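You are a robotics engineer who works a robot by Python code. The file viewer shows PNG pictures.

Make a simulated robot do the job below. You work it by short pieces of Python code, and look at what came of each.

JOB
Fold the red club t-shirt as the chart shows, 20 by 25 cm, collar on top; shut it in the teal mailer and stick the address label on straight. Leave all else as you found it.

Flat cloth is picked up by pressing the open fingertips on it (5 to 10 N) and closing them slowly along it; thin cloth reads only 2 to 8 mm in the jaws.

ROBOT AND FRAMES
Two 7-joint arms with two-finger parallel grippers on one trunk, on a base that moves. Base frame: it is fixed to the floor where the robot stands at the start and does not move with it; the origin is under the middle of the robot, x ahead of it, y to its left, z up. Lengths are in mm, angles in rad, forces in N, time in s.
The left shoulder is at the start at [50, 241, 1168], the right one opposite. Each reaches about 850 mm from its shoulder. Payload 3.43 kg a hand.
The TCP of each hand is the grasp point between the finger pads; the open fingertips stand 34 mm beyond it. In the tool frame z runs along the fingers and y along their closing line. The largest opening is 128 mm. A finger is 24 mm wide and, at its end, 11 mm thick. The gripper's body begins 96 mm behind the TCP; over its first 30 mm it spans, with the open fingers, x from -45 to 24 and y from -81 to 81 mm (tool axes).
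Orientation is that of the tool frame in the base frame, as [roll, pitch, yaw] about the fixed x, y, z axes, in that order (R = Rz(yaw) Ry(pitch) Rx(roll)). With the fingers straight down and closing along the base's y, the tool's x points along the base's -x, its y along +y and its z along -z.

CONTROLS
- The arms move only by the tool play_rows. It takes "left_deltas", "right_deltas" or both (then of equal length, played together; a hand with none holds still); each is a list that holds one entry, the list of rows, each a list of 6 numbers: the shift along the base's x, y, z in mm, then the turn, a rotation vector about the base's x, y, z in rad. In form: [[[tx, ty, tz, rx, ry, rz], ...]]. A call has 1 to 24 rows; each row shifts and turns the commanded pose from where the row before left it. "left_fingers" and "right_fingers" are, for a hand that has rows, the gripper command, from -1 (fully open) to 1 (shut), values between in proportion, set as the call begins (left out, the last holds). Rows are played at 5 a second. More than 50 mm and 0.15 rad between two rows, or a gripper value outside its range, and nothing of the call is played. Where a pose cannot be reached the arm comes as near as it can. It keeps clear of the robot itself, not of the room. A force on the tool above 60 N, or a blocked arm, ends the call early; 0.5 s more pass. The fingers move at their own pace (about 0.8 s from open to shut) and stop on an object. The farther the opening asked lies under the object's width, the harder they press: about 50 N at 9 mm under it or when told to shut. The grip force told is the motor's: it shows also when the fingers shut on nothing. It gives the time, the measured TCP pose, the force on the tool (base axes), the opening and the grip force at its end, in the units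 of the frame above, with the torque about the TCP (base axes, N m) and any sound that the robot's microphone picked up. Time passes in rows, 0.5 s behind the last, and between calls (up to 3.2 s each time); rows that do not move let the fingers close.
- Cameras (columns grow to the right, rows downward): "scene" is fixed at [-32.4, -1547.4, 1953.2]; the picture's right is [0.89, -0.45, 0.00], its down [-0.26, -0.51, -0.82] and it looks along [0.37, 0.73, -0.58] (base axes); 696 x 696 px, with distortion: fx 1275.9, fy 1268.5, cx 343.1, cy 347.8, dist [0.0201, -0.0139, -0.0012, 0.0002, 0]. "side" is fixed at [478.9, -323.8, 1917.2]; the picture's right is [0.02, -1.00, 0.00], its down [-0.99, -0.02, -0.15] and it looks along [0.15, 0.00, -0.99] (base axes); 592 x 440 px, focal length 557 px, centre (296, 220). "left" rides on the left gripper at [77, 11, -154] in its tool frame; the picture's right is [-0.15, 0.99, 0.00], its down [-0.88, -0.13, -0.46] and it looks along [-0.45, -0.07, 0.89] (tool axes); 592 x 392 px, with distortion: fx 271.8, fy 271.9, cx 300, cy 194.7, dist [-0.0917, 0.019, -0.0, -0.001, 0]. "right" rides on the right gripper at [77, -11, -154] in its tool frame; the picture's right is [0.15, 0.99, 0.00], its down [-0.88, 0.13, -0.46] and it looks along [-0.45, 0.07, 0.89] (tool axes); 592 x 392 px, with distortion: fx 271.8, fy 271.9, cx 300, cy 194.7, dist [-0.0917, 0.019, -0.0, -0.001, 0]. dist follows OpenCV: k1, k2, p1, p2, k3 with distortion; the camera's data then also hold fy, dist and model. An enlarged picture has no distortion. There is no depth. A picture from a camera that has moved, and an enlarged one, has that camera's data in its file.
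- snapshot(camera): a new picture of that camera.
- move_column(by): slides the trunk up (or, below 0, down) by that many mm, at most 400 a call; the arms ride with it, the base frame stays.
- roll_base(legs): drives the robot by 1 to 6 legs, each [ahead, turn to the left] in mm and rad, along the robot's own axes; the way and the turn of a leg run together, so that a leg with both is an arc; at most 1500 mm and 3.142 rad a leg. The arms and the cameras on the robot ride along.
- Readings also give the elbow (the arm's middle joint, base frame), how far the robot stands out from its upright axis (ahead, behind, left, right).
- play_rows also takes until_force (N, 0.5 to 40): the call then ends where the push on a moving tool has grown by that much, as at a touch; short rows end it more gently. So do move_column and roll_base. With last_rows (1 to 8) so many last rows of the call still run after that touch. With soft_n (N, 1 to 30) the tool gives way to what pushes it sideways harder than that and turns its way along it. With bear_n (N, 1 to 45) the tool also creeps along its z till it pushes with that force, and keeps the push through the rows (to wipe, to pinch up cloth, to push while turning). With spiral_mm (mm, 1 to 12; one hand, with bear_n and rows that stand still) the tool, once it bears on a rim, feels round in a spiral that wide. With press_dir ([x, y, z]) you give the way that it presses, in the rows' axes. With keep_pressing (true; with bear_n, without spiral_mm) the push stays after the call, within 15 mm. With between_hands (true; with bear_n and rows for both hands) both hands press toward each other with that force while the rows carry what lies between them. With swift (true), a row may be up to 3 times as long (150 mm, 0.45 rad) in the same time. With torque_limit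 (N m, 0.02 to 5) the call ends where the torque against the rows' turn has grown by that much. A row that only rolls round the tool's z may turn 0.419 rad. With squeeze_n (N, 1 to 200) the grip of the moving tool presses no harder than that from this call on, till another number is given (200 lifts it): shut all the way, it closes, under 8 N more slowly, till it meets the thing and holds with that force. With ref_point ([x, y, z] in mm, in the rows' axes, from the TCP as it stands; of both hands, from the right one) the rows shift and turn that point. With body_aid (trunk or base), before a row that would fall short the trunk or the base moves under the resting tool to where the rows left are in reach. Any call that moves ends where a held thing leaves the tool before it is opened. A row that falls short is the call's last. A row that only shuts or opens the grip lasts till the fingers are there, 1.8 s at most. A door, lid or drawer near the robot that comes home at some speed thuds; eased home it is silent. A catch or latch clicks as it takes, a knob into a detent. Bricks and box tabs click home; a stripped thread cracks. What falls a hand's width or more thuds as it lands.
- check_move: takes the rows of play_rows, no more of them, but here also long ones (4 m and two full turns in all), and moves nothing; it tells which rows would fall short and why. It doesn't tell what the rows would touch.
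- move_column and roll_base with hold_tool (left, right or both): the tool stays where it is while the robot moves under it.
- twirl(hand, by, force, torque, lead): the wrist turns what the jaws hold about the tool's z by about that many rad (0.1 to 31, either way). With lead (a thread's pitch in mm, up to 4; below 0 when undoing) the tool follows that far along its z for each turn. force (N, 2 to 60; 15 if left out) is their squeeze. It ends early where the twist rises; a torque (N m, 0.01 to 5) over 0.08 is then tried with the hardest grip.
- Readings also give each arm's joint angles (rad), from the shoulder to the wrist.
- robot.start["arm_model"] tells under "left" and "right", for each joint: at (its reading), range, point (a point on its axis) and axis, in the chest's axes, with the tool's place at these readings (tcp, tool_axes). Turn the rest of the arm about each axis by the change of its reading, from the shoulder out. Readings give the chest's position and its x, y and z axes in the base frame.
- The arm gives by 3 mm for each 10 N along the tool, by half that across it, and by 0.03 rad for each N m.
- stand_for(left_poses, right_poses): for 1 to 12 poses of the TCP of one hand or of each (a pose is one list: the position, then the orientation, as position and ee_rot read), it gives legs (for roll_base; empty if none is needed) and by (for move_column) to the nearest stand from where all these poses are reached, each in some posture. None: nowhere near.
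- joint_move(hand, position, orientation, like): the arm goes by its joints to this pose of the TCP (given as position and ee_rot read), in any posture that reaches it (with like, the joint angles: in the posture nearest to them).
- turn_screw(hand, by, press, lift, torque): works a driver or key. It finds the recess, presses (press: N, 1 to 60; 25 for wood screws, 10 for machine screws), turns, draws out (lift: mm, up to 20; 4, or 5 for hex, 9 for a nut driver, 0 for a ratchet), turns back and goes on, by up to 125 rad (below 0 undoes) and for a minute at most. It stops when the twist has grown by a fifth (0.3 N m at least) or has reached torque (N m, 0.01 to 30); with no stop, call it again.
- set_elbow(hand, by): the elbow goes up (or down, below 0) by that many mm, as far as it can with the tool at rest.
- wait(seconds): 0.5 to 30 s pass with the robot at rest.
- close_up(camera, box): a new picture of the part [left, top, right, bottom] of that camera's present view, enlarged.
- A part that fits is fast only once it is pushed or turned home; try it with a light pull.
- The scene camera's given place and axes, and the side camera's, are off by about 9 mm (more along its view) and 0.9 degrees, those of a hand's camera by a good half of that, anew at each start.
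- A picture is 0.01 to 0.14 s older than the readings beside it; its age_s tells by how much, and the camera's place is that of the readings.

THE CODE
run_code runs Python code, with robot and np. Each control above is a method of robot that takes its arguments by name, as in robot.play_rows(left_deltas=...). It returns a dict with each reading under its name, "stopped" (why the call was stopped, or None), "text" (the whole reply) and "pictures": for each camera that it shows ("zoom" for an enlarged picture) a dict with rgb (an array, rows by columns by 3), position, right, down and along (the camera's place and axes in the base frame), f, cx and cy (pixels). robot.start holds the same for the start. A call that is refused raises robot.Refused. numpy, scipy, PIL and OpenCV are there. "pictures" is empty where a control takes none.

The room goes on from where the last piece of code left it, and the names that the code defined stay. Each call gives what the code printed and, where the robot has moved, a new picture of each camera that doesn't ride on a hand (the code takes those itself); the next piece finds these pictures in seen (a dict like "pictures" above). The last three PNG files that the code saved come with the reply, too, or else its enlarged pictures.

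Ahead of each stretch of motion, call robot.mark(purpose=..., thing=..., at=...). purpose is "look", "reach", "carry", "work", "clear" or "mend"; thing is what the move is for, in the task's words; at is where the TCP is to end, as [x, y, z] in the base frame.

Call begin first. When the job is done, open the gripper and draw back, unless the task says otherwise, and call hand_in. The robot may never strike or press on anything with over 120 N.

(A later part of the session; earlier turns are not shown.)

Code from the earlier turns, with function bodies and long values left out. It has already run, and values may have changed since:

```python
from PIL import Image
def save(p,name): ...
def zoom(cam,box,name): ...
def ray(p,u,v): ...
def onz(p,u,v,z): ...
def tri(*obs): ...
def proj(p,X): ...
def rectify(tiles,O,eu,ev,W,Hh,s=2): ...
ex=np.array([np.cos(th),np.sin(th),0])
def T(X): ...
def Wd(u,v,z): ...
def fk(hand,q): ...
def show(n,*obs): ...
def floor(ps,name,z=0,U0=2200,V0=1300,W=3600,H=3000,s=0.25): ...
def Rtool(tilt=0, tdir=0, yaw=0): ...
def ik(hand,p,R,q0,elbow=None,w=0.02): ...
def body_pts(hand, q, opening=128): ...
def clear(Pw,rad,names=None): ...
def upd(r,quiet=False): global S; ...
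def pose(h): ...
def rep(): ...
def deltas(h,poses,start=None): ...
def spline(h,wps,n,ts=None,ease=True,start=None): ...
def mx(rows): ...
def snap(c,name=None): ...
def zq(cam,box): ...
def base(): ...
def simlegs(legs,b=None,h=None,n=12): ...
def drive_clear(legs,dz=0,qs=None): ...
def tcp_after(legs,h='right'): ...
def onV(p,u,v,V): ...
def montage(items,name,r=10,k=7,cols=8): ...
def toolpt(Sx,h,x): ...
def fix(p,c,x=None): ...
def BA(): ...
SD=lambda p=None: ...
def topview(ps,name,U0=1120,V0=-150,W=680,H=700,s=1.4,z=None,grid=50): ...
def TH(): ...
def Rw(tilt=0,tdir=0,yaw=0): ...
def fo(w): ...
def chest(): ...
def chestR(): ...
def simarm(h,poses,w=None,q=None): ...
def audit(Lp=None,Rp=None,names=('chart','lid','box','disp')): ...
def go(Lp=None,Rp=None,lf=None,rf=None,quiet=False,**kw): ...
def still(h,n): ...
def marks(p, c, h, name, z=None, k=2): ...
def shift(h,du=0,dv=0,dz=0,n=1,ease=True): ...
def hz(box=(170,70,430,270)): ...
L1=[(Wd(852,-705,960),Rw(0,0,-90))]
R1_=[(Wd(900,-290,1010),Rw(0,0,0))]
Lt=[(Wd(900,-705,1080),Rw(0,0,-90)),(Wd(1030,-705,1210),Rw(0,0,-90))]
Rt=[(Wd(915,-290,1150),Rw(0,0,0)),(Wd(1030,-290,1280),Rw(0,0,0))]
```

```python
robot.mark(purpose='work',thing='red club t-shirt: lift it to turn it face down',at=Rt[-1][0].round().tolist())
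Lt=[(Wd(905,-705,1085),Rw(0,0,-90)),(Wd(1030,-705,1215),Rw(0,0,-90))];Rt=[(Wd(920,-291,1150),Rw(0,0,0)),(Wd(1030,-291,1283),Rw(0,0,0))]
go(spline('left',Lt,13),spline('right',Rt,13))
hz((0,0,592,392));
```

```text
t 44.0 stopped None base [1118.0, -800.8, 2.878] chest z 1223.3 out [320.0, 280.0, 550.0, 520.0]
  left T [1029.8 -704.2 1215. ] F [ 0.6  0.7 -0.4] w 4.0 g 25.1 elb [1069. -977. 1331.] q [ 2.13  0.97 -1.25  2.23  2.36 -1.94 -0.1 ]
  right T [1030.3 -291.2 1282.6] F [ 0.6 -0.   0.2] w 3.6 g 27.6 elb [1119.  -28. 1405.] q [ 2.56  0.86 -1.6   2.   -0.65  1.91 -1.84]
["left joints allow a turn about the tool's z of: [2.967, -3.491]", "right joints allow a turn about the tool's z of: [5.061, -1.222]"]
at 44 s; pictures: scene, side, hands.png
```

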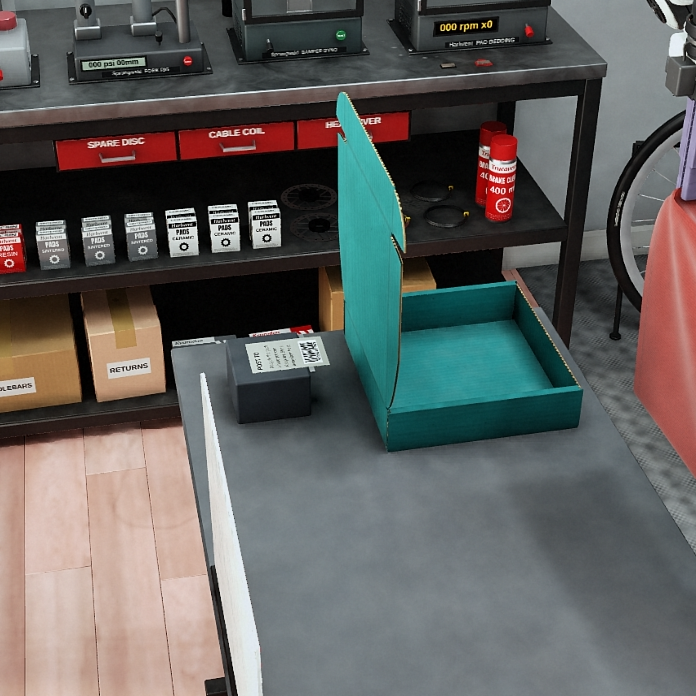

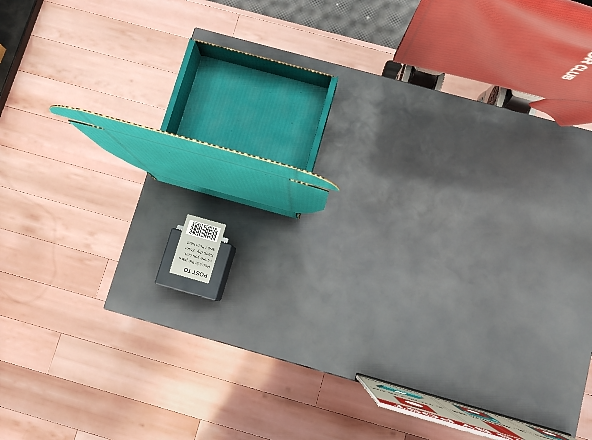

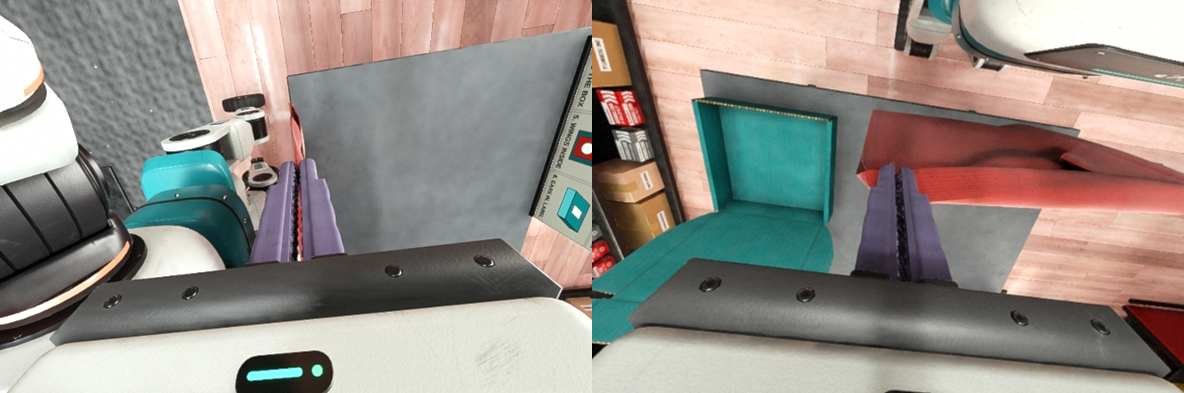

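```python
sc1=fix(seen['scene'],'scene');sd1=fix(seen['side'],'side');R6=fix(snap('right'),'right');L6=fix(snap('left'),'left')
a=zoom('right',[260,70,592,290],'z1.png');b=zoom('side',[380,0,592,150],'z2.png');c=zoom('left',[220,40,400,200],'z3.png')
show('hem low',(sc1,635,390),(sd1,394,62))
```

```text
z1.png (393, 592, 3) {'position': array([1002.5, -550.1, 1436.9]), 'right': array([-0.12, -0.99, -0.  ]), 'down': array([-0.89,  0.11,  0.45]), 'along': array([-0.45,  0.06, -0.89]), 'f': 435.6, 'cx': 67.2, 'cy': 222.8, 'age_s': 0.023}
z2.png (440, 592, 3) {'position': array([ 478.9, -323.8, 1917.2]), 'right': array([ 0.02, -1.  ,  0.  ]), 'down': array([-0.99, -0.02, -0.15]), 'along': array([ 0.15,  0.  , -0.99]), 'f': 1556.2, 'cx': -234.6, 'cy': 614.3, 'age_s': 0.033}
z3.png (393, 592, 3) {'position': array([  789.4, -1010.9,  1369.1]), 'right': array([-0.92,  0.4 , -0.  ]), 'down': array([0.35, 0.82, 0.45]), 'along': array([ 0.18,  0.41, -0.89]), 'f': 639.5, 'cx': 270.5, 'cy': 379.7, 'age_s': 0.034}
hem low [1024.75 -252.26  934.15] [1.2, 1.2]
at 46 s; pictures: z1.png, z2.png, z3.png
```

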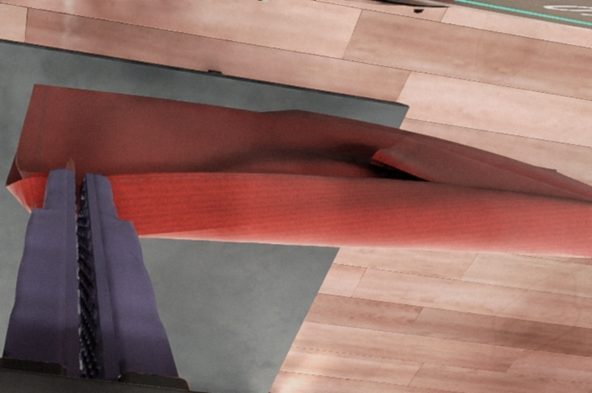

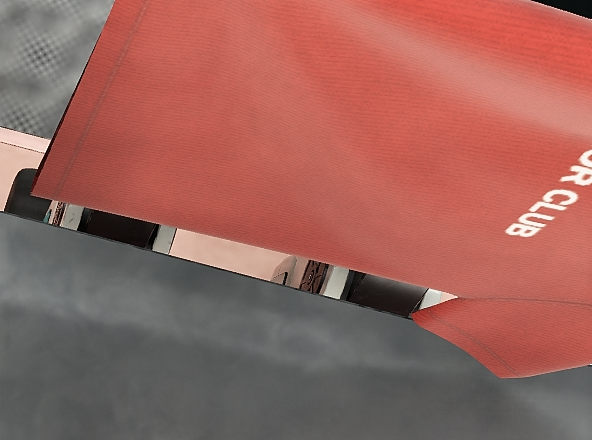

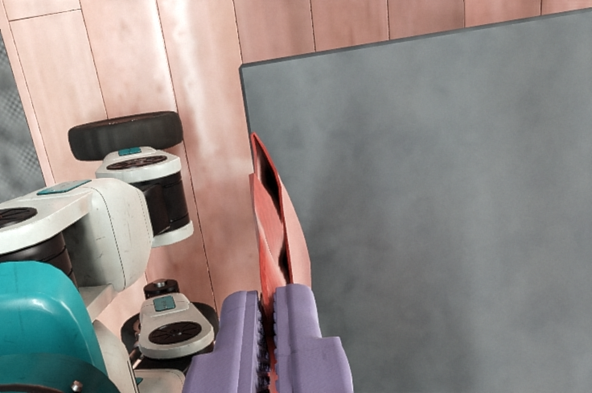

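```python
def onU(p,u,v,U):
    o,r=ray(p,u,v);return o+r*(U-o@ex)/(r@ex)
print(T(onU(fix(b,'side'),505,378,1022)),T(onU(fix(b,'side'),413,318,1022)))
Lw=[(Wd(1015,-705,1192),Rw(0,0,-90)),(Wd(955,-705,1150),Rw(0,0,-90)),(Wd(830,-705,1035),Rw(0,0,-90)),(Wd(720,-705,925),Rw(4,0,-90)),(Wd(675,-705,872),Rw(7,0,-90)),(Wd(662,-705,846),Rw(8,0,-90))]
Rw_=[(Wd(1015,-291,1260),Rw(0,0,0)),(Wd(955,-291,1218),Rw(0,0,0)),(Wd(830,-291,1100),Rw(10,-50,0)),(Wd(718,-291,985),Rw(20,-45,0)),(Wd(680,-291,912),Rw(20,-45,0)),(Wd(716,-291,852),Rw(12,-55,0))]
ts=[0.07,0.2,0.45,0.68,0.84,1]
Lp=spline('left',Lw,24,ts);Rp=spline('right',Rw_,24,ts)
audit(Lp,Rp);print([round(np.linalg.norm(a[0]-b_[0])) for a,b_ in zip(Lp,Rp)])
```

```text
[1022.   -631.78  796.45] [1022.   -536.38  859.1 ]
left err 0.0 {'chart': 129, 'lid': 438, 'disp': 611, 'box': 504} qend [ 1.35  0.45 -1.67  1.    1.43 -1.19 -0.98] step (np.float64(38.8), np.float64(0.016))
right err 0.0 {'chart': 196, 'lid': 7, 'disp': 202, 'box': 106} qend [ 1.58  0.38 -2.08  1.25 -1.62  1.15 -2.22] step (np.float64(39.7), np.float64(0.041))
arm-arm 246
every row is in reach
[419, 419, 420, 420, 420, 420, 420, 419, 419, 419, 419, 419, 419, 419, 419, 418, 417, 417, 416, 415, 415, 416, 416, 418]
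at 46 s; pictures: scene, side
```

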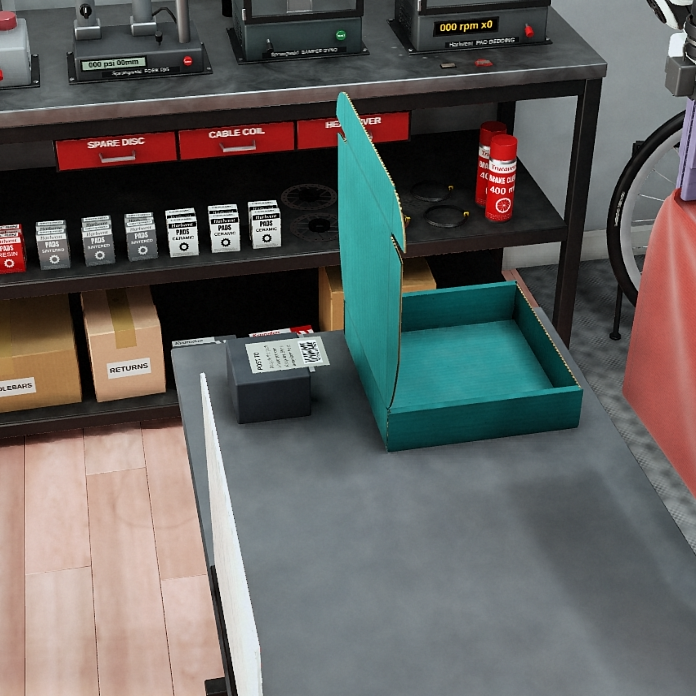

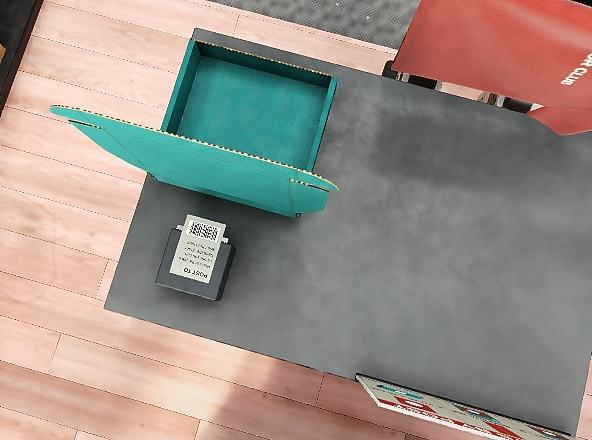

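```python
Lw[0]=(Wd(1010,-705,1196),Rw(0,0,-90));Lw[1]=(Wd(950,-705,1152),Rw(0,0,-90))
Rw_=[(Wd(1010,-291,1264),Rw(0,0,0)),(Wd(950,-291,1220),Rw(3,-60,0)),(Wd(830,-291,1100),Rw(14,-60,0)),(Wd(720,-293,985),Rw(24,-55,0)),(Wd(680,-293,912),Rw(24,-55,0)),(Wd(716,-291,852),Rw(16,-60,0))]
Lp=spline('left',Lw,24,ts);Rp=spline('right',Rw_,24,ts)
audit(Lp,Rp)
robot.mark(purpose='work',thing='red club t-shirt: lay it face down, first side folded in',at=Rp[-1][0].round().tolist())
go(Lp,Rp)
hz((0,0,592,392));
def top(name='top.png',**k): return topview([fix(zq('side',[300,60,592,420]),'side')],name,**k)
top();
```

```text
left err 0.0 {'chart': 129, 'lid': 438, 'disp': 611, 'box': 504} qend [ 1.35  0.45 -1.67  1.    1.43 -1.19 -0.98] step (np.float64(38.8), np.float64(0.016))
right err 0.0 {'chart': 195, 'lid': 16, 'disp': 211, 'box': 105} qend [ 1.59  0.34 -2.11  1.25 -1.66  1.18 -2.16] step (np.float64(39.2), np.float64(0.041))
arm-arm 231
every row is in reach
t 51.6 stopped None base [1118.0, -800.8, 2.878] chest z 1223.5 out [670.0, 280.0, 420.0, 400.0]
  left T [ 661.5 -704.5  846.5] F [0.5 1.9 1.7] w 4.0 g 25.7 elb [ 948. -848. 1156.] q [ 1.34  0.45 -1.63  0.99  1.41 -1.2  -0.99]
  right T [ 715.5 -290.3  852.1] F [-0.2 -1.2  1.2] w 3.4 g 27.2 elb [ 940. -159. 1216.] q [ 1.58  0.34 -2.09  1.25 -1.67  1.19 -2.17]
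["left joints allow a turn about the tool's z of: [1.92, -4.014]", "right joints allow a turn about the tool's z of: [5.236, -0.698]"]
at 52 s; pictures: scene, side, hands.png, top.png
```

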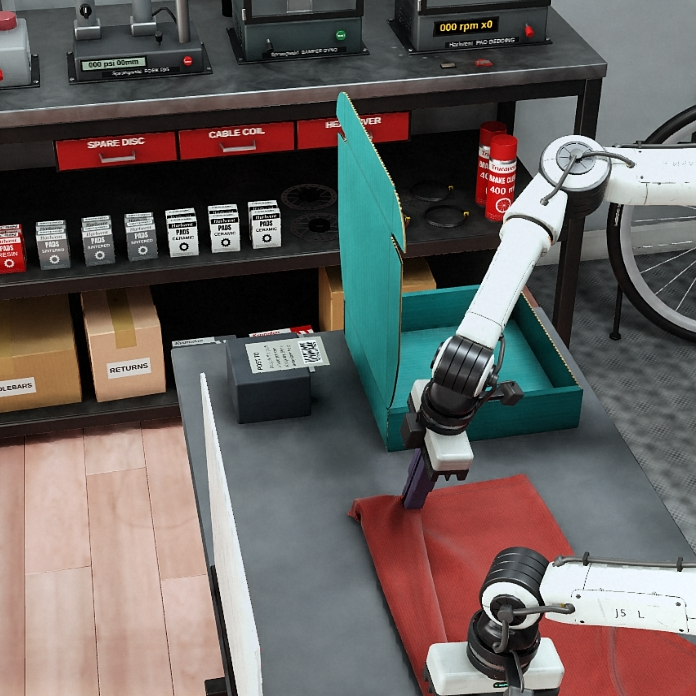

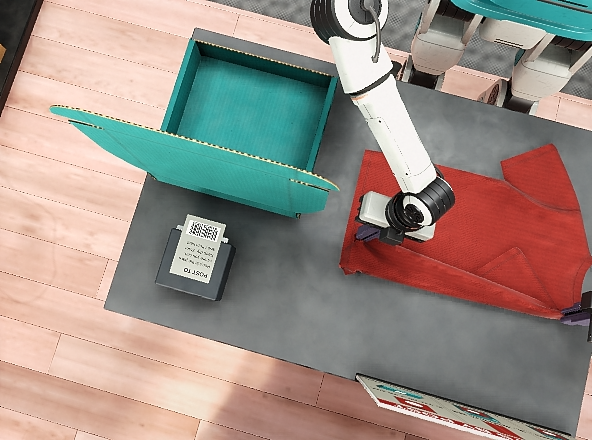

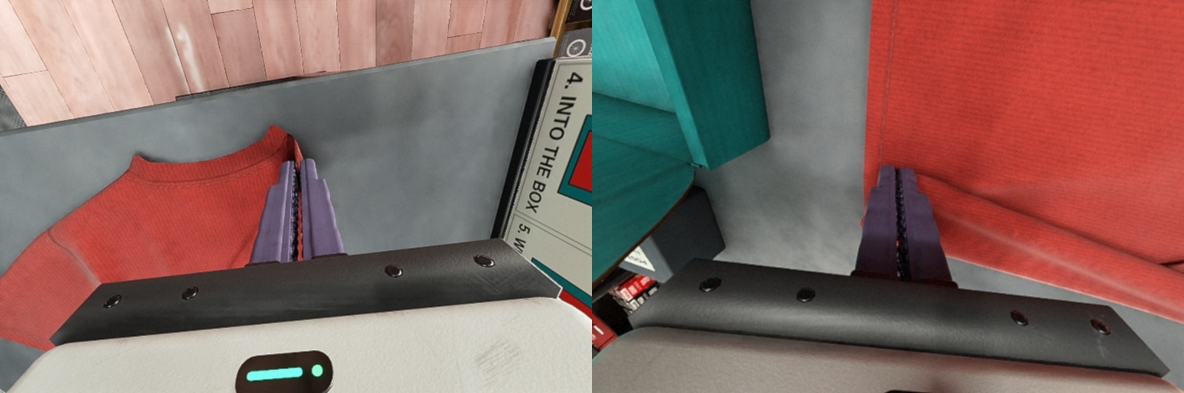

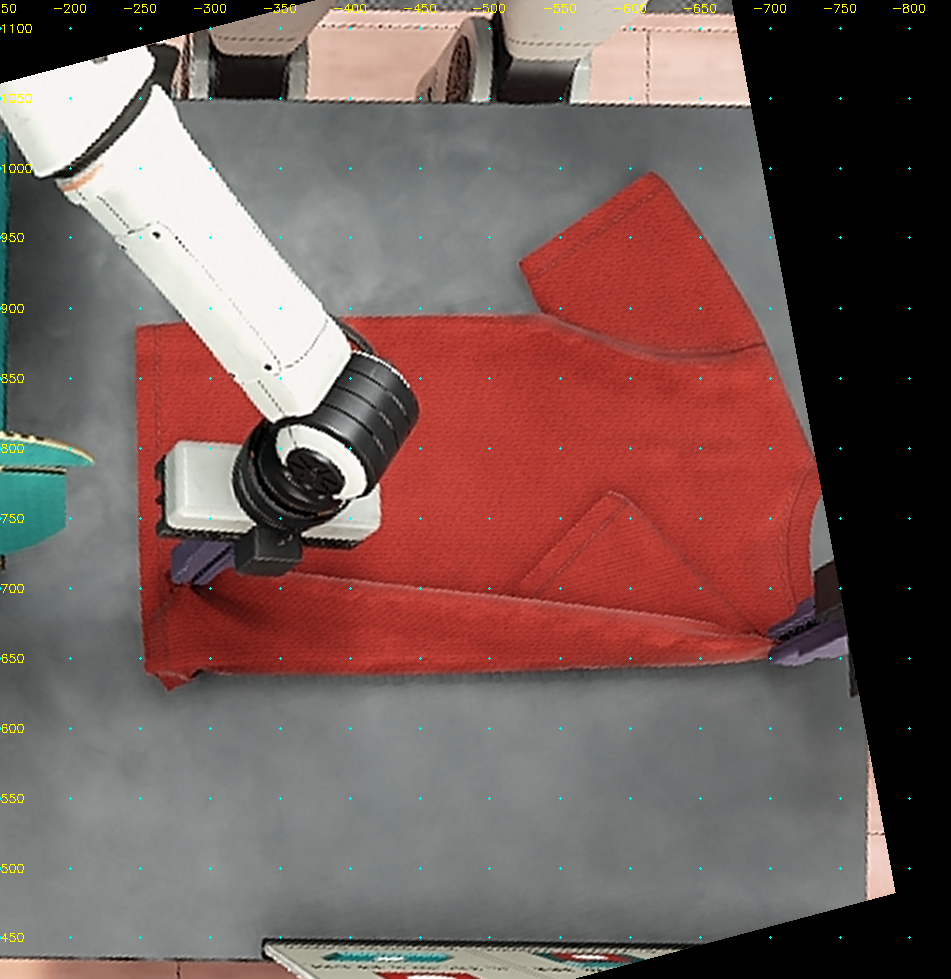

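```python
zoom('scene',[330,450,490,610],'z1.png');zoom('right',[230,130,592,370],'z2.png');zoom('side',[440,220,592,340],'z3.png');
```

```text
z1.png (696, 696, 3) {'position': array([  -32.4, -1547.4,  1953.2]), 'right': array([ 0.89, -0.45,  0.  ]), 'down': array([-0.26, -0.51, -0.82]), 'along': array([ 0.37,  0.73, -0.58]), 'f': 5519.3, 'cx': 58.6, 'cy': -444.9, 'age_s': 0.052}
z2.png (393, 592, 3) {'position': array([ 709.9, -508.3,  992.6]), 'right': array([-0.12, -0.96, -0.25]), 'down': array([-0.85, -0.04,  0.53]), 'along': array([-0.52,  0.28, -0.81]), 'f': 397.5, 'cx': 109.1, 'cy': 104.6, 'age_s': 0.052}
z3.png (440, 592, 3) {'position': array([ 478.9, -323.8, 1917.2]), 'right': array([ 0.02, -1.  ,  0.  ]), 'down': array([-0.99, -0.02, -0.15]), 'along': array([ 0.15,  0.  , -0.99]), 'f': 2043.4, 'cx': -493.3, 'cy': 0.0, 'age_s': 0.029}
at 52 s; pictures: z1.png, z2.png, z3.png
```

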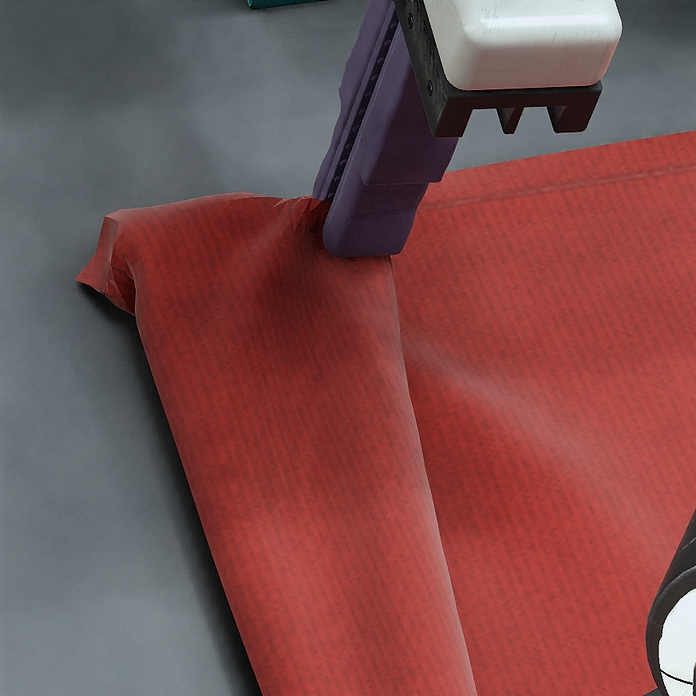

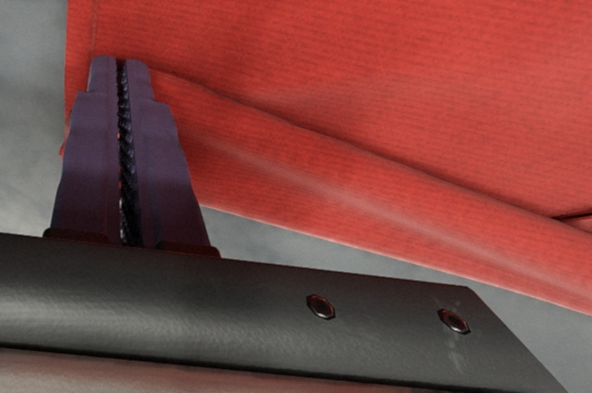

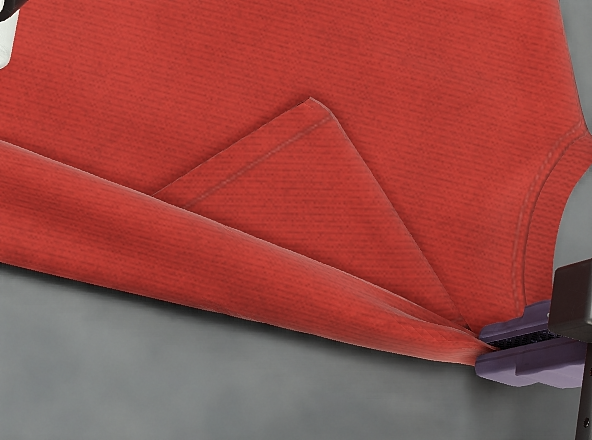

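```python
robot.mark(purpose='mend',thing='red club t-shirt: take the sleeve to pull the pleat out of the first side',at=Wd(735,-615,856).round().tolist())
Lp=spline('left',[(Wd(661,-705,856),Rw(8,0,-90)),(Wd(668,-700,885),Rw(6,0,-84)),(Wd(712,-645,888),Rw(2,0,-56)),(Wd(735,-615,856),Rw(0,0,-45))],14,[0.22,0.42,0.72,1])
audit(Lp)
go(Lp,lf=fo(40))
L7=snap('left');marks(L7,'left','left','left.png',z=810);top();
```

```text
left err 0.0 {'chart': 128, 'lid': 320, 'disp': 502, 'box': 387} qend [ 1.34  0.37 -1.62  1.2   1.42 -1.37  0.07] step (np.float64(25.1), np.float64(0.15))
every row is in reach
t 55.0 stopped None base [1118.0, -800.8, 2.878] chest z 1223.8 out [610.0, 280.0, 400.0, 400.0]
  left T [ 735.4 -615.4  856.1] F [0.6 0.7 0. ] w 40.0 g 0.1 elb [ 939. -823. 1159.] q [ 1.35  0.37 -1.64  1.2   1.43 -1.37  0.07]
  right T [ 715.5 -290.2  852.4] F [ 0.  -0.1  0.7] w 3.4 g 27.3 elb [ 940. -159. 1216.] q [ 1.58  0.34 -2.09  1.25 -1.67  1.19 -2.17]
["left joints allow a turn about the tool's z of: [2.967, -2.967]"]
at 55 s; pictures: scene, side, left.png, top.png
```

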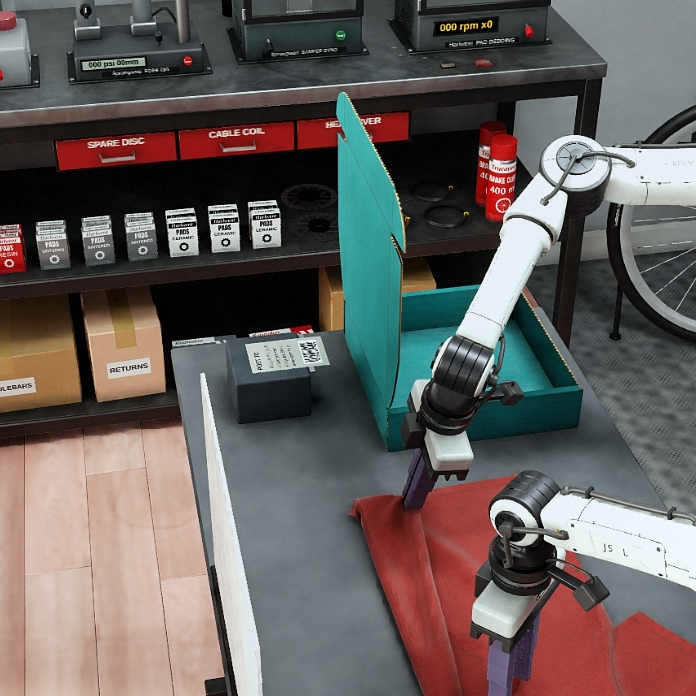

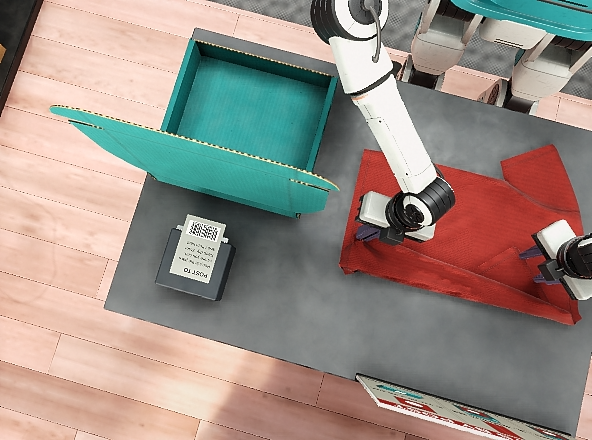

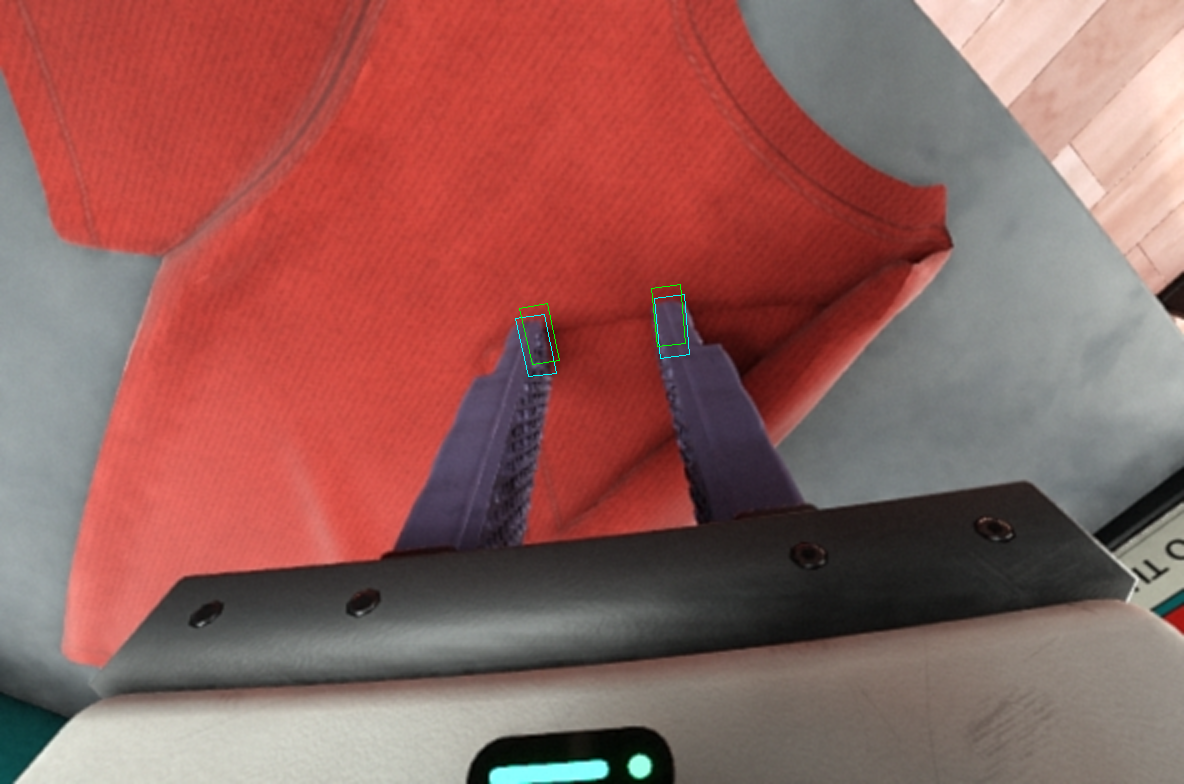

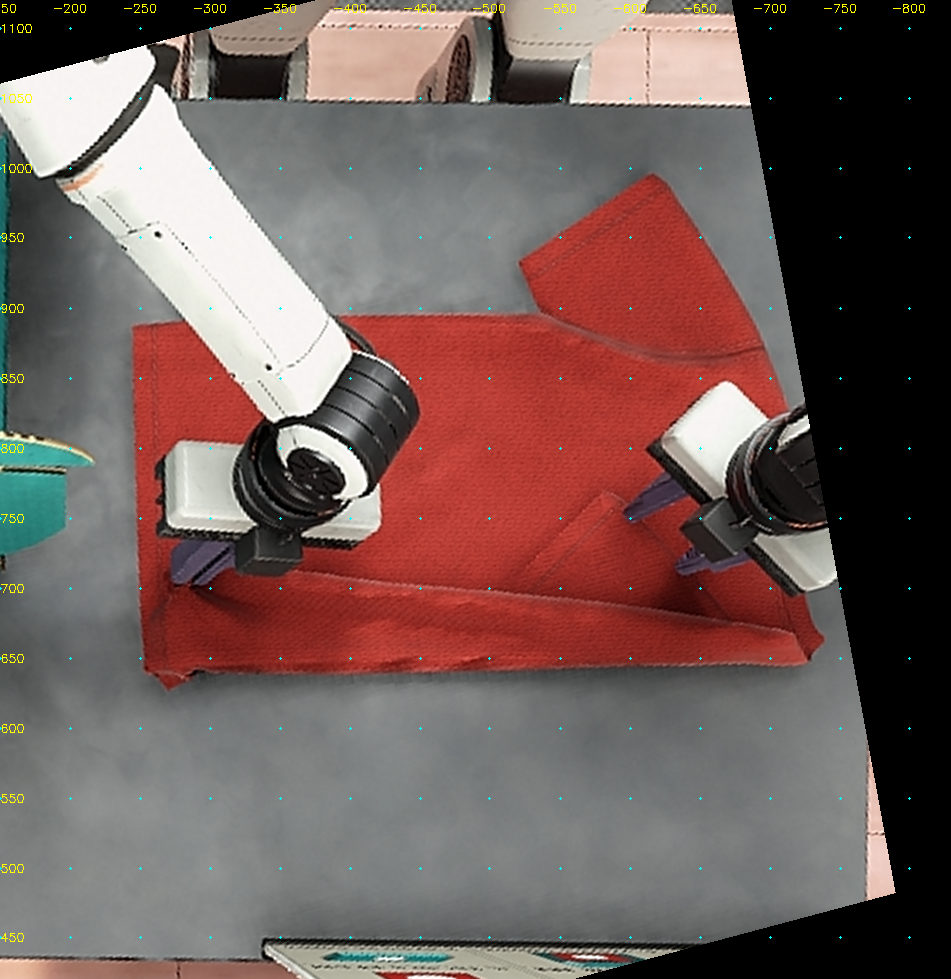

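```python
robot.mark(purpose='mend',thing='red club t-shirt: pinch the sleeve',at=Wd(729,-609,839).round().tolist())
go(shift('left',-6.5,6.5,-10,3),quiet=True)
go(still('left',5),bear_n=5,keep_pressing=True)
go(still('left',7),lf=1,bear_n=5,squeeze_n=25)
zoom('left',[150,50,450,280],'z1.png');top();
```

```text
t 57.5 stopped None base [1118.0, -800.8, 2.878] chest z 1223.8 out [620.0, 280.0, 390.0, 400.0]
  left T [ 728.8 -608.6  838.1] F [1.  0.4 5.7] w 40.0 g 0.0 elb [ 937. -809. 1148.] q [ 1.32  0.33 -1.64  1.12  1.42 -1.34  0.04]
  right T [ 715.6 -290.2  852.5] F [ 0.  -0.1  0.7] w 3.4 g 27.5 elb [ 940. -159. 1216.] q [ 1.58  0.34 -2.09  1.25 -1.67  1.19 -2.17]
["left joints allow a turn about the tool's z of: [2.967, -2.967]"]
t 60.6 stopped None base [1118.0, -800.8, 2.878] chest z 1223.8 out [620.0, 280.0, 390.0, 400.0]
  left T [ 728.9 -608.6  838.4] F [0.7 0.6 5.4] w 5.2 g 22.8 elb [ 938. -812. 1148.] q [ 1.32  0.33 -1.64  1.13  1.41 -1.33  0.04]
  right T [ 715.7 -290.1  852.5] F [-0.2  0.   0.5] w 3.4 g 27.2 elb [ 940. -159. 1216.] q [ 1.58  0.34 -2.09  1.25 -1.67  1.19 -2.17]
["left joints allow a turn about the tool's z of: [2.967, -2.967]"]
z1.png (393, 592, 3) {'position': array([ 583. , -844.3,  992.4]), 'right': array([-0.93, -0.37,  0.  ]), 'down': array([-0.32,  0.83,  0.46]), 'along': array([-0.17,  0.42, -0.89]), 'f': 442.1, 'cx': 295.3, 'cy': 248.4, 'age_s': 0.027}
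at 61 s; pictures: scene, side, z1.png, top.png
```

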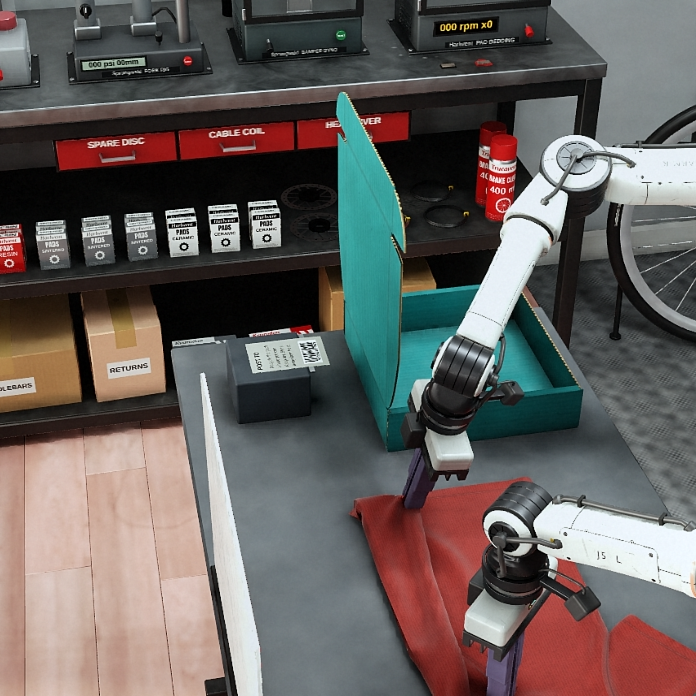

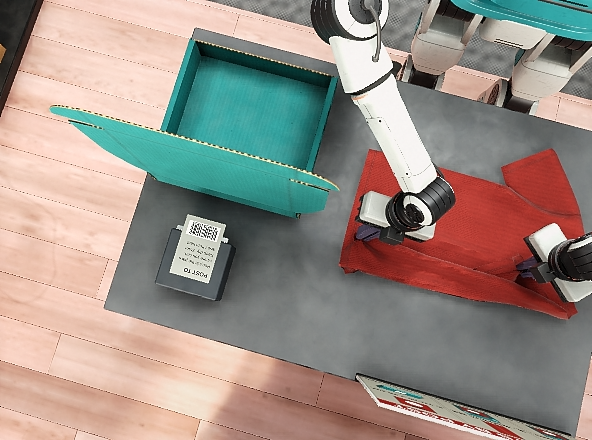

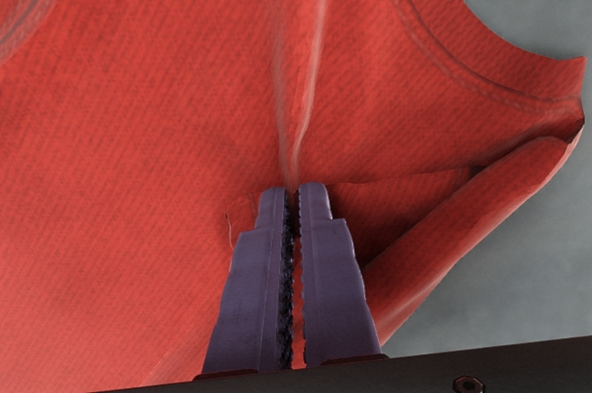

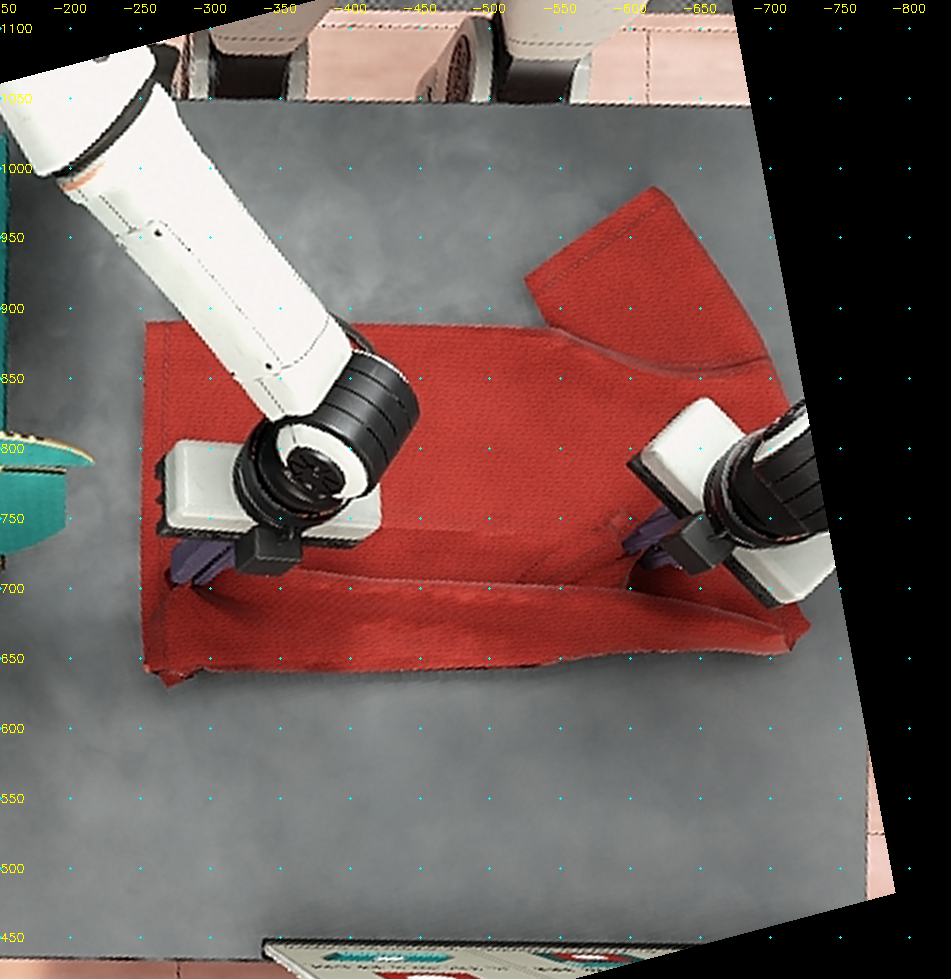

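```python
robot.mark(purpose='mend',thing='red club t-shirt: lift the sleeve',at=Wd(725,-610,880).round().tolist())
go(shift('left',-4,-1,42,5))
zoom('left',[150,50,450,280],'z1.png');zoom('scene',[400,560,620,696],'z2.png');top();
```

```text
t 62.0 stopped None base [1118.0, -800.8, 2.878] chest z 1223.7 out [620.0, 280.0, 390.0, 400.0]
  left T [ 725.4 -609.9  878.3] F [ 1.2  1.2 -0.2] w 5.2 g 23.2 elb [ 937. -818. 1166.] q [ 1.38  0.35 -1.6   1.17  1.44 -1.41  0.05]
  right T [ 715.4 -290.1  852.4] F [-0.3  0.   0.5] w 3.4 g 27.2 elb [ 940. -159. 1216.] q [ 1.58  0.34 -2.09  1.25 -1.67  1.19 -2.17]
["left joints allow a turn about the tool's z of: [2.967, -2.967]"]
z1.png (393, 592, 3) {'position': array([ 578.8, -844.4, 1032.6]), 'right': array([-0.93, -0.37,  0.  ]), 'down': array([-0.33,  0.83,  0.45]), 'along': array([-0.17,  0.42, -0.89]), 'f': 442.1, 'cx': 295.3, 'cy': 248.4, 'age_s': 0.037}
z2.png (696, 696, 3) {'position': array([  -32.4, -1547.4,  1953.2]), 'right': array([ 0.89, -0.45,  0.  ]), 'down': array([-0.26, -0.51, -0.82]), 'along': array([ 0.37,  0.73, -0.58]), 'f': 4040.6, 'cx': -180.1, 'cy': -430.1, 'age_s': 0.026}
at 62 s; pictures: scene, side, z1.png, z2.png, top.png
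```

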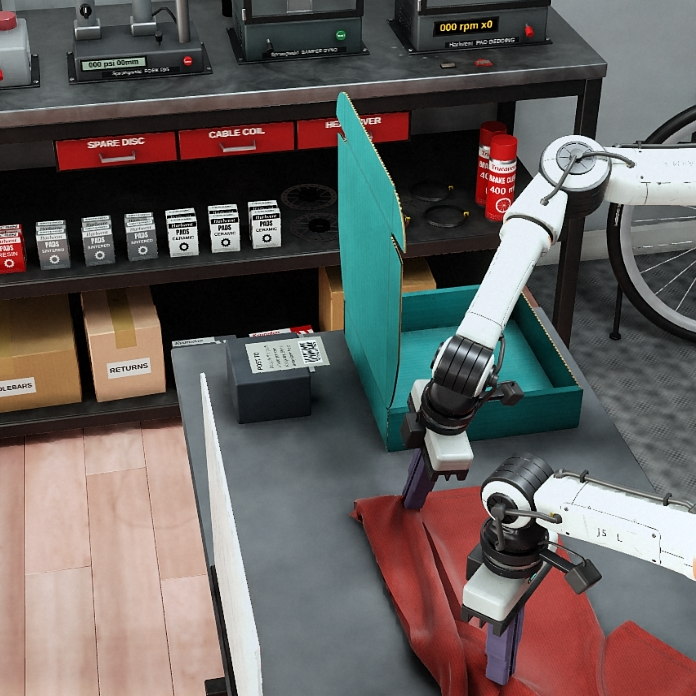

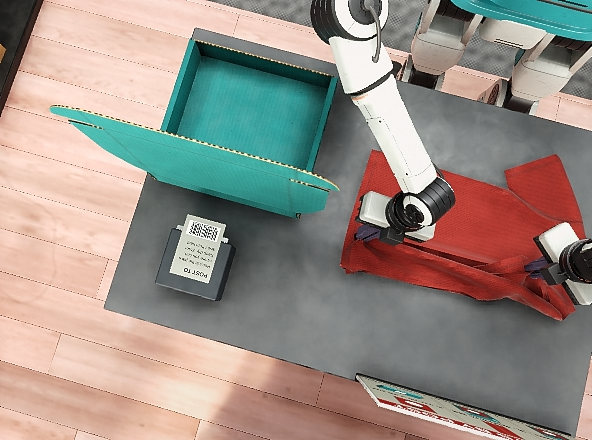

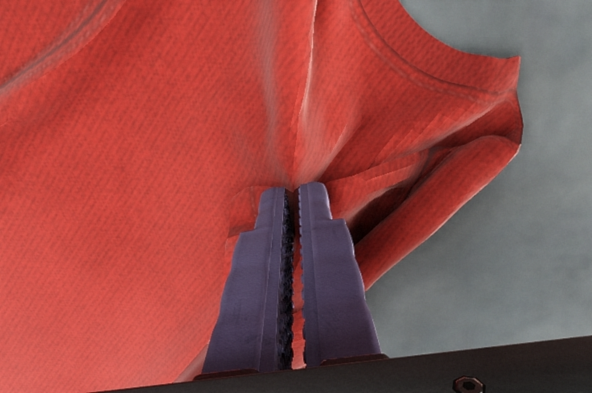

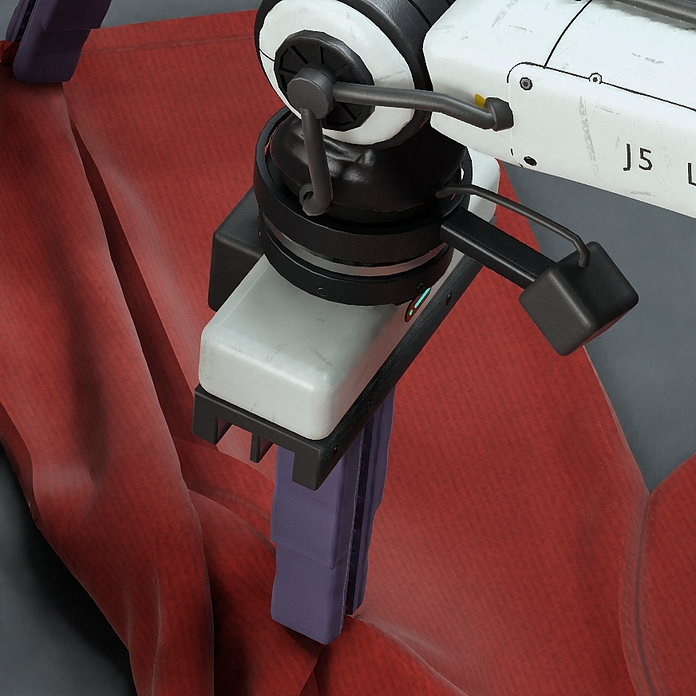

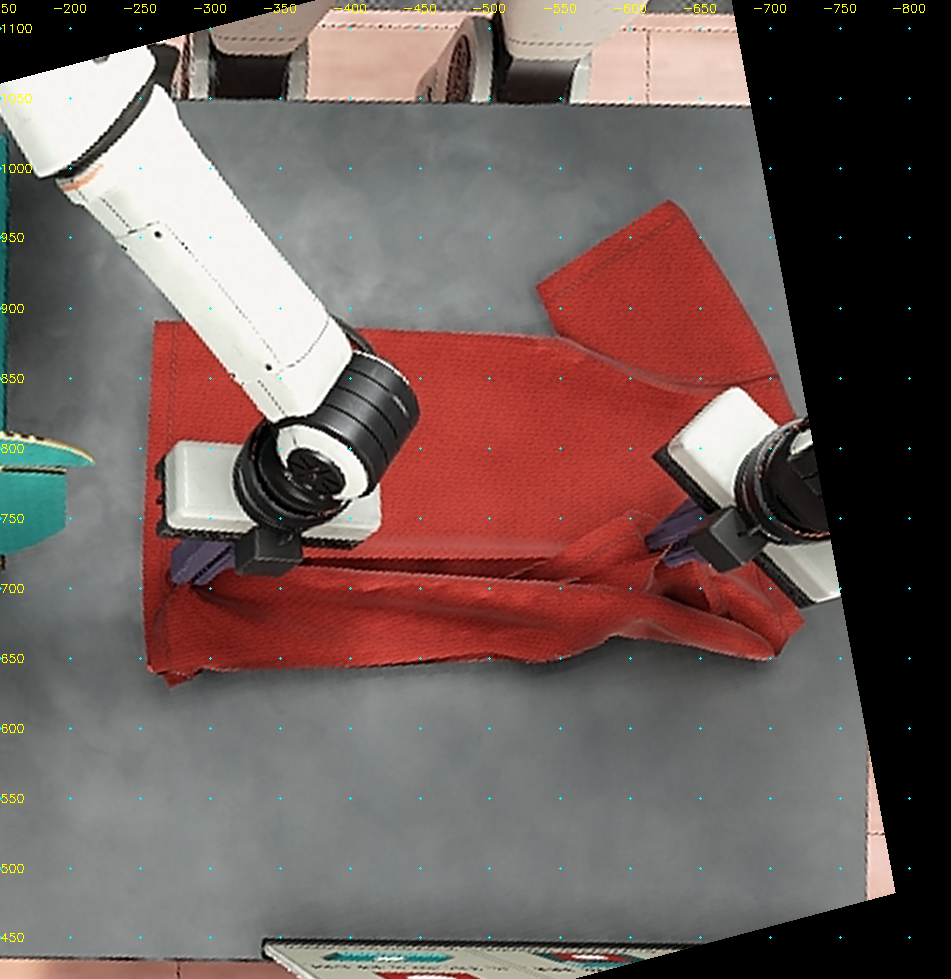

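```python
robot.mark(purpose='mend',thing='red club t-shirt: let go and take the near sleeve and hem corner',at=Wd(876,-272,875).round().tolist())
Lp=spline('left',[(Wd(725,-610,880),Rw(0,0,-45)),(Wd(745,-612,912),Rw(0,0,-46)),(Wd(880,-630,910),Rw(0,0,-57)),(Wd(940,-640,872),Rw(0,0,-62))],18,[0.14,0.32,0.75,1])
Rp=spline('right',[(Wd(716,-290,858),Rw(16,-60,0)),(Wd(730,-292,895),Rw(12,-60,-14)),(Wd(835,-280,905),Rw(3,-60,-68)),(Wd(876,-272,872),Rw(0,0,-90))],18,[0.14,0.32,0.75,1])
audit(Lp,Rp)
```

```text
left err 0.0 {'chart': 182, 'lid': 314, 'disp': 499, 'box': 388} qend [ 1.32  0.76 -1.71  2.15  1.24 -1.41  0.35] step (np.float64(26.1), np.float64(0.032))
right err 0.0 {'chart': 218, 'lid': 13, 'disp': 210, 'box': 101} qend [ 1.67  0.81 -2.08  1.94 -1.67  1.14 -0.44] step (np.float64(20.8), np.float64(0.158))
arm-arm 127
every row is in reach
at 62 s; pictures: scene, side
```

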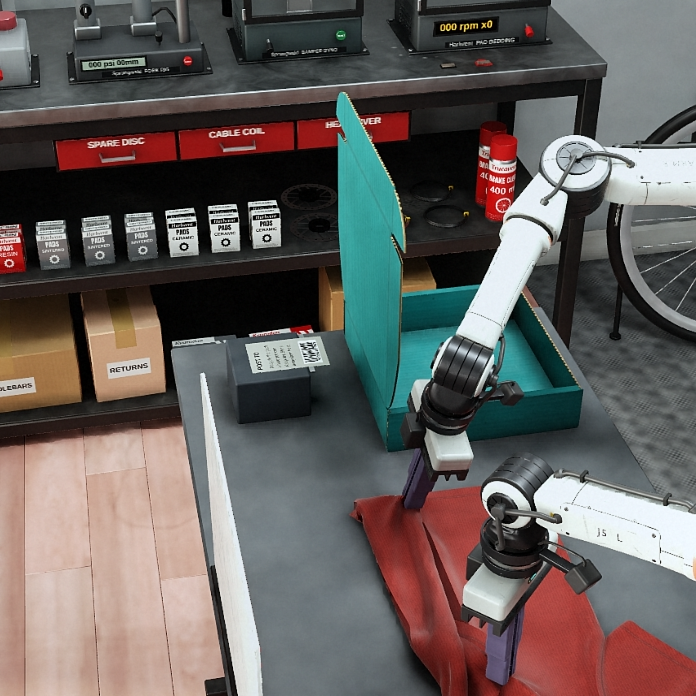

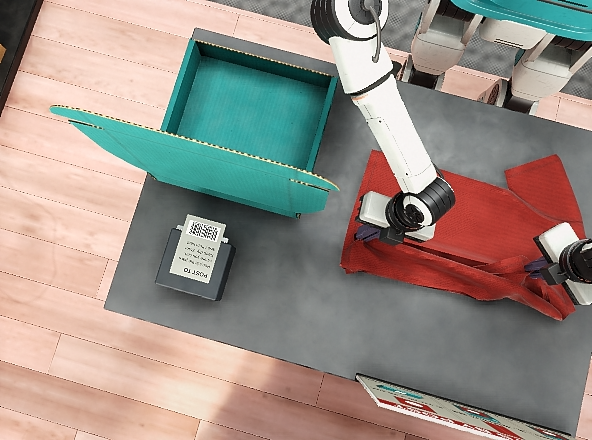

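```python
Lp=spline('left',[(Wd(725,-610,880),Rw(0,0,-45)),(Wd(745,-612,912),Rw(0,0,-46)),(Wd(880,-630,910),Rw(0,0,-57)),(Wd(940,-640,868),Rw(0,0,-62))],20,[0.14,0.32,0.75,1])
Rp=spline('right',[(Wd(716,-290,858),Rw(16,-60,0)),(Wd(730,-292,895),Rw(12,-60,-14)),(Wd(835,-280,905),Rw(3,-60,-68)),(Wd(876,-272,868),Rw(0,0,-90))],20,[0.14,0.32,0.75,1])
go(Lp,Rp,lf=fo(42),rf=fo(40))
def both(z=None):
    marks(snap('left'),'left','left','left.png',z=z);marks(snap('right'),'right','right','right.png',z=z)
both();top();
```

```text
t 66.4 stopped None base [1118.0, -800.8, 2.878] chest z 1224.2 out [470.0, 280.0, 500.0, 520.0]
  left T [ 939.8 -640.6  868.4] F [ 0.6 -0.6  0.9] w 42.3 g 0.0 elb [ 995. -928. 1162.] q [ 1.32  0.76 -1.73  2.14  1.24 -1.41  0.36]
  right T [ 877.  -272.6  867.6] F [-0.5  0.4  1.5] w 39.4 g 0.1 elb [1012.  -37. 1231.] q [ 1.64  0.81 -2.07  1.93 -1.69  1.14 -0.43]
["left joints allow a turn about the tool's z of: [3.491, -2.793]", "right joints allow a turn about the tool's z of: [3.491, -2.443]"]
at 66 s; pictures: scene, side, left.png, right.png, top.png
```

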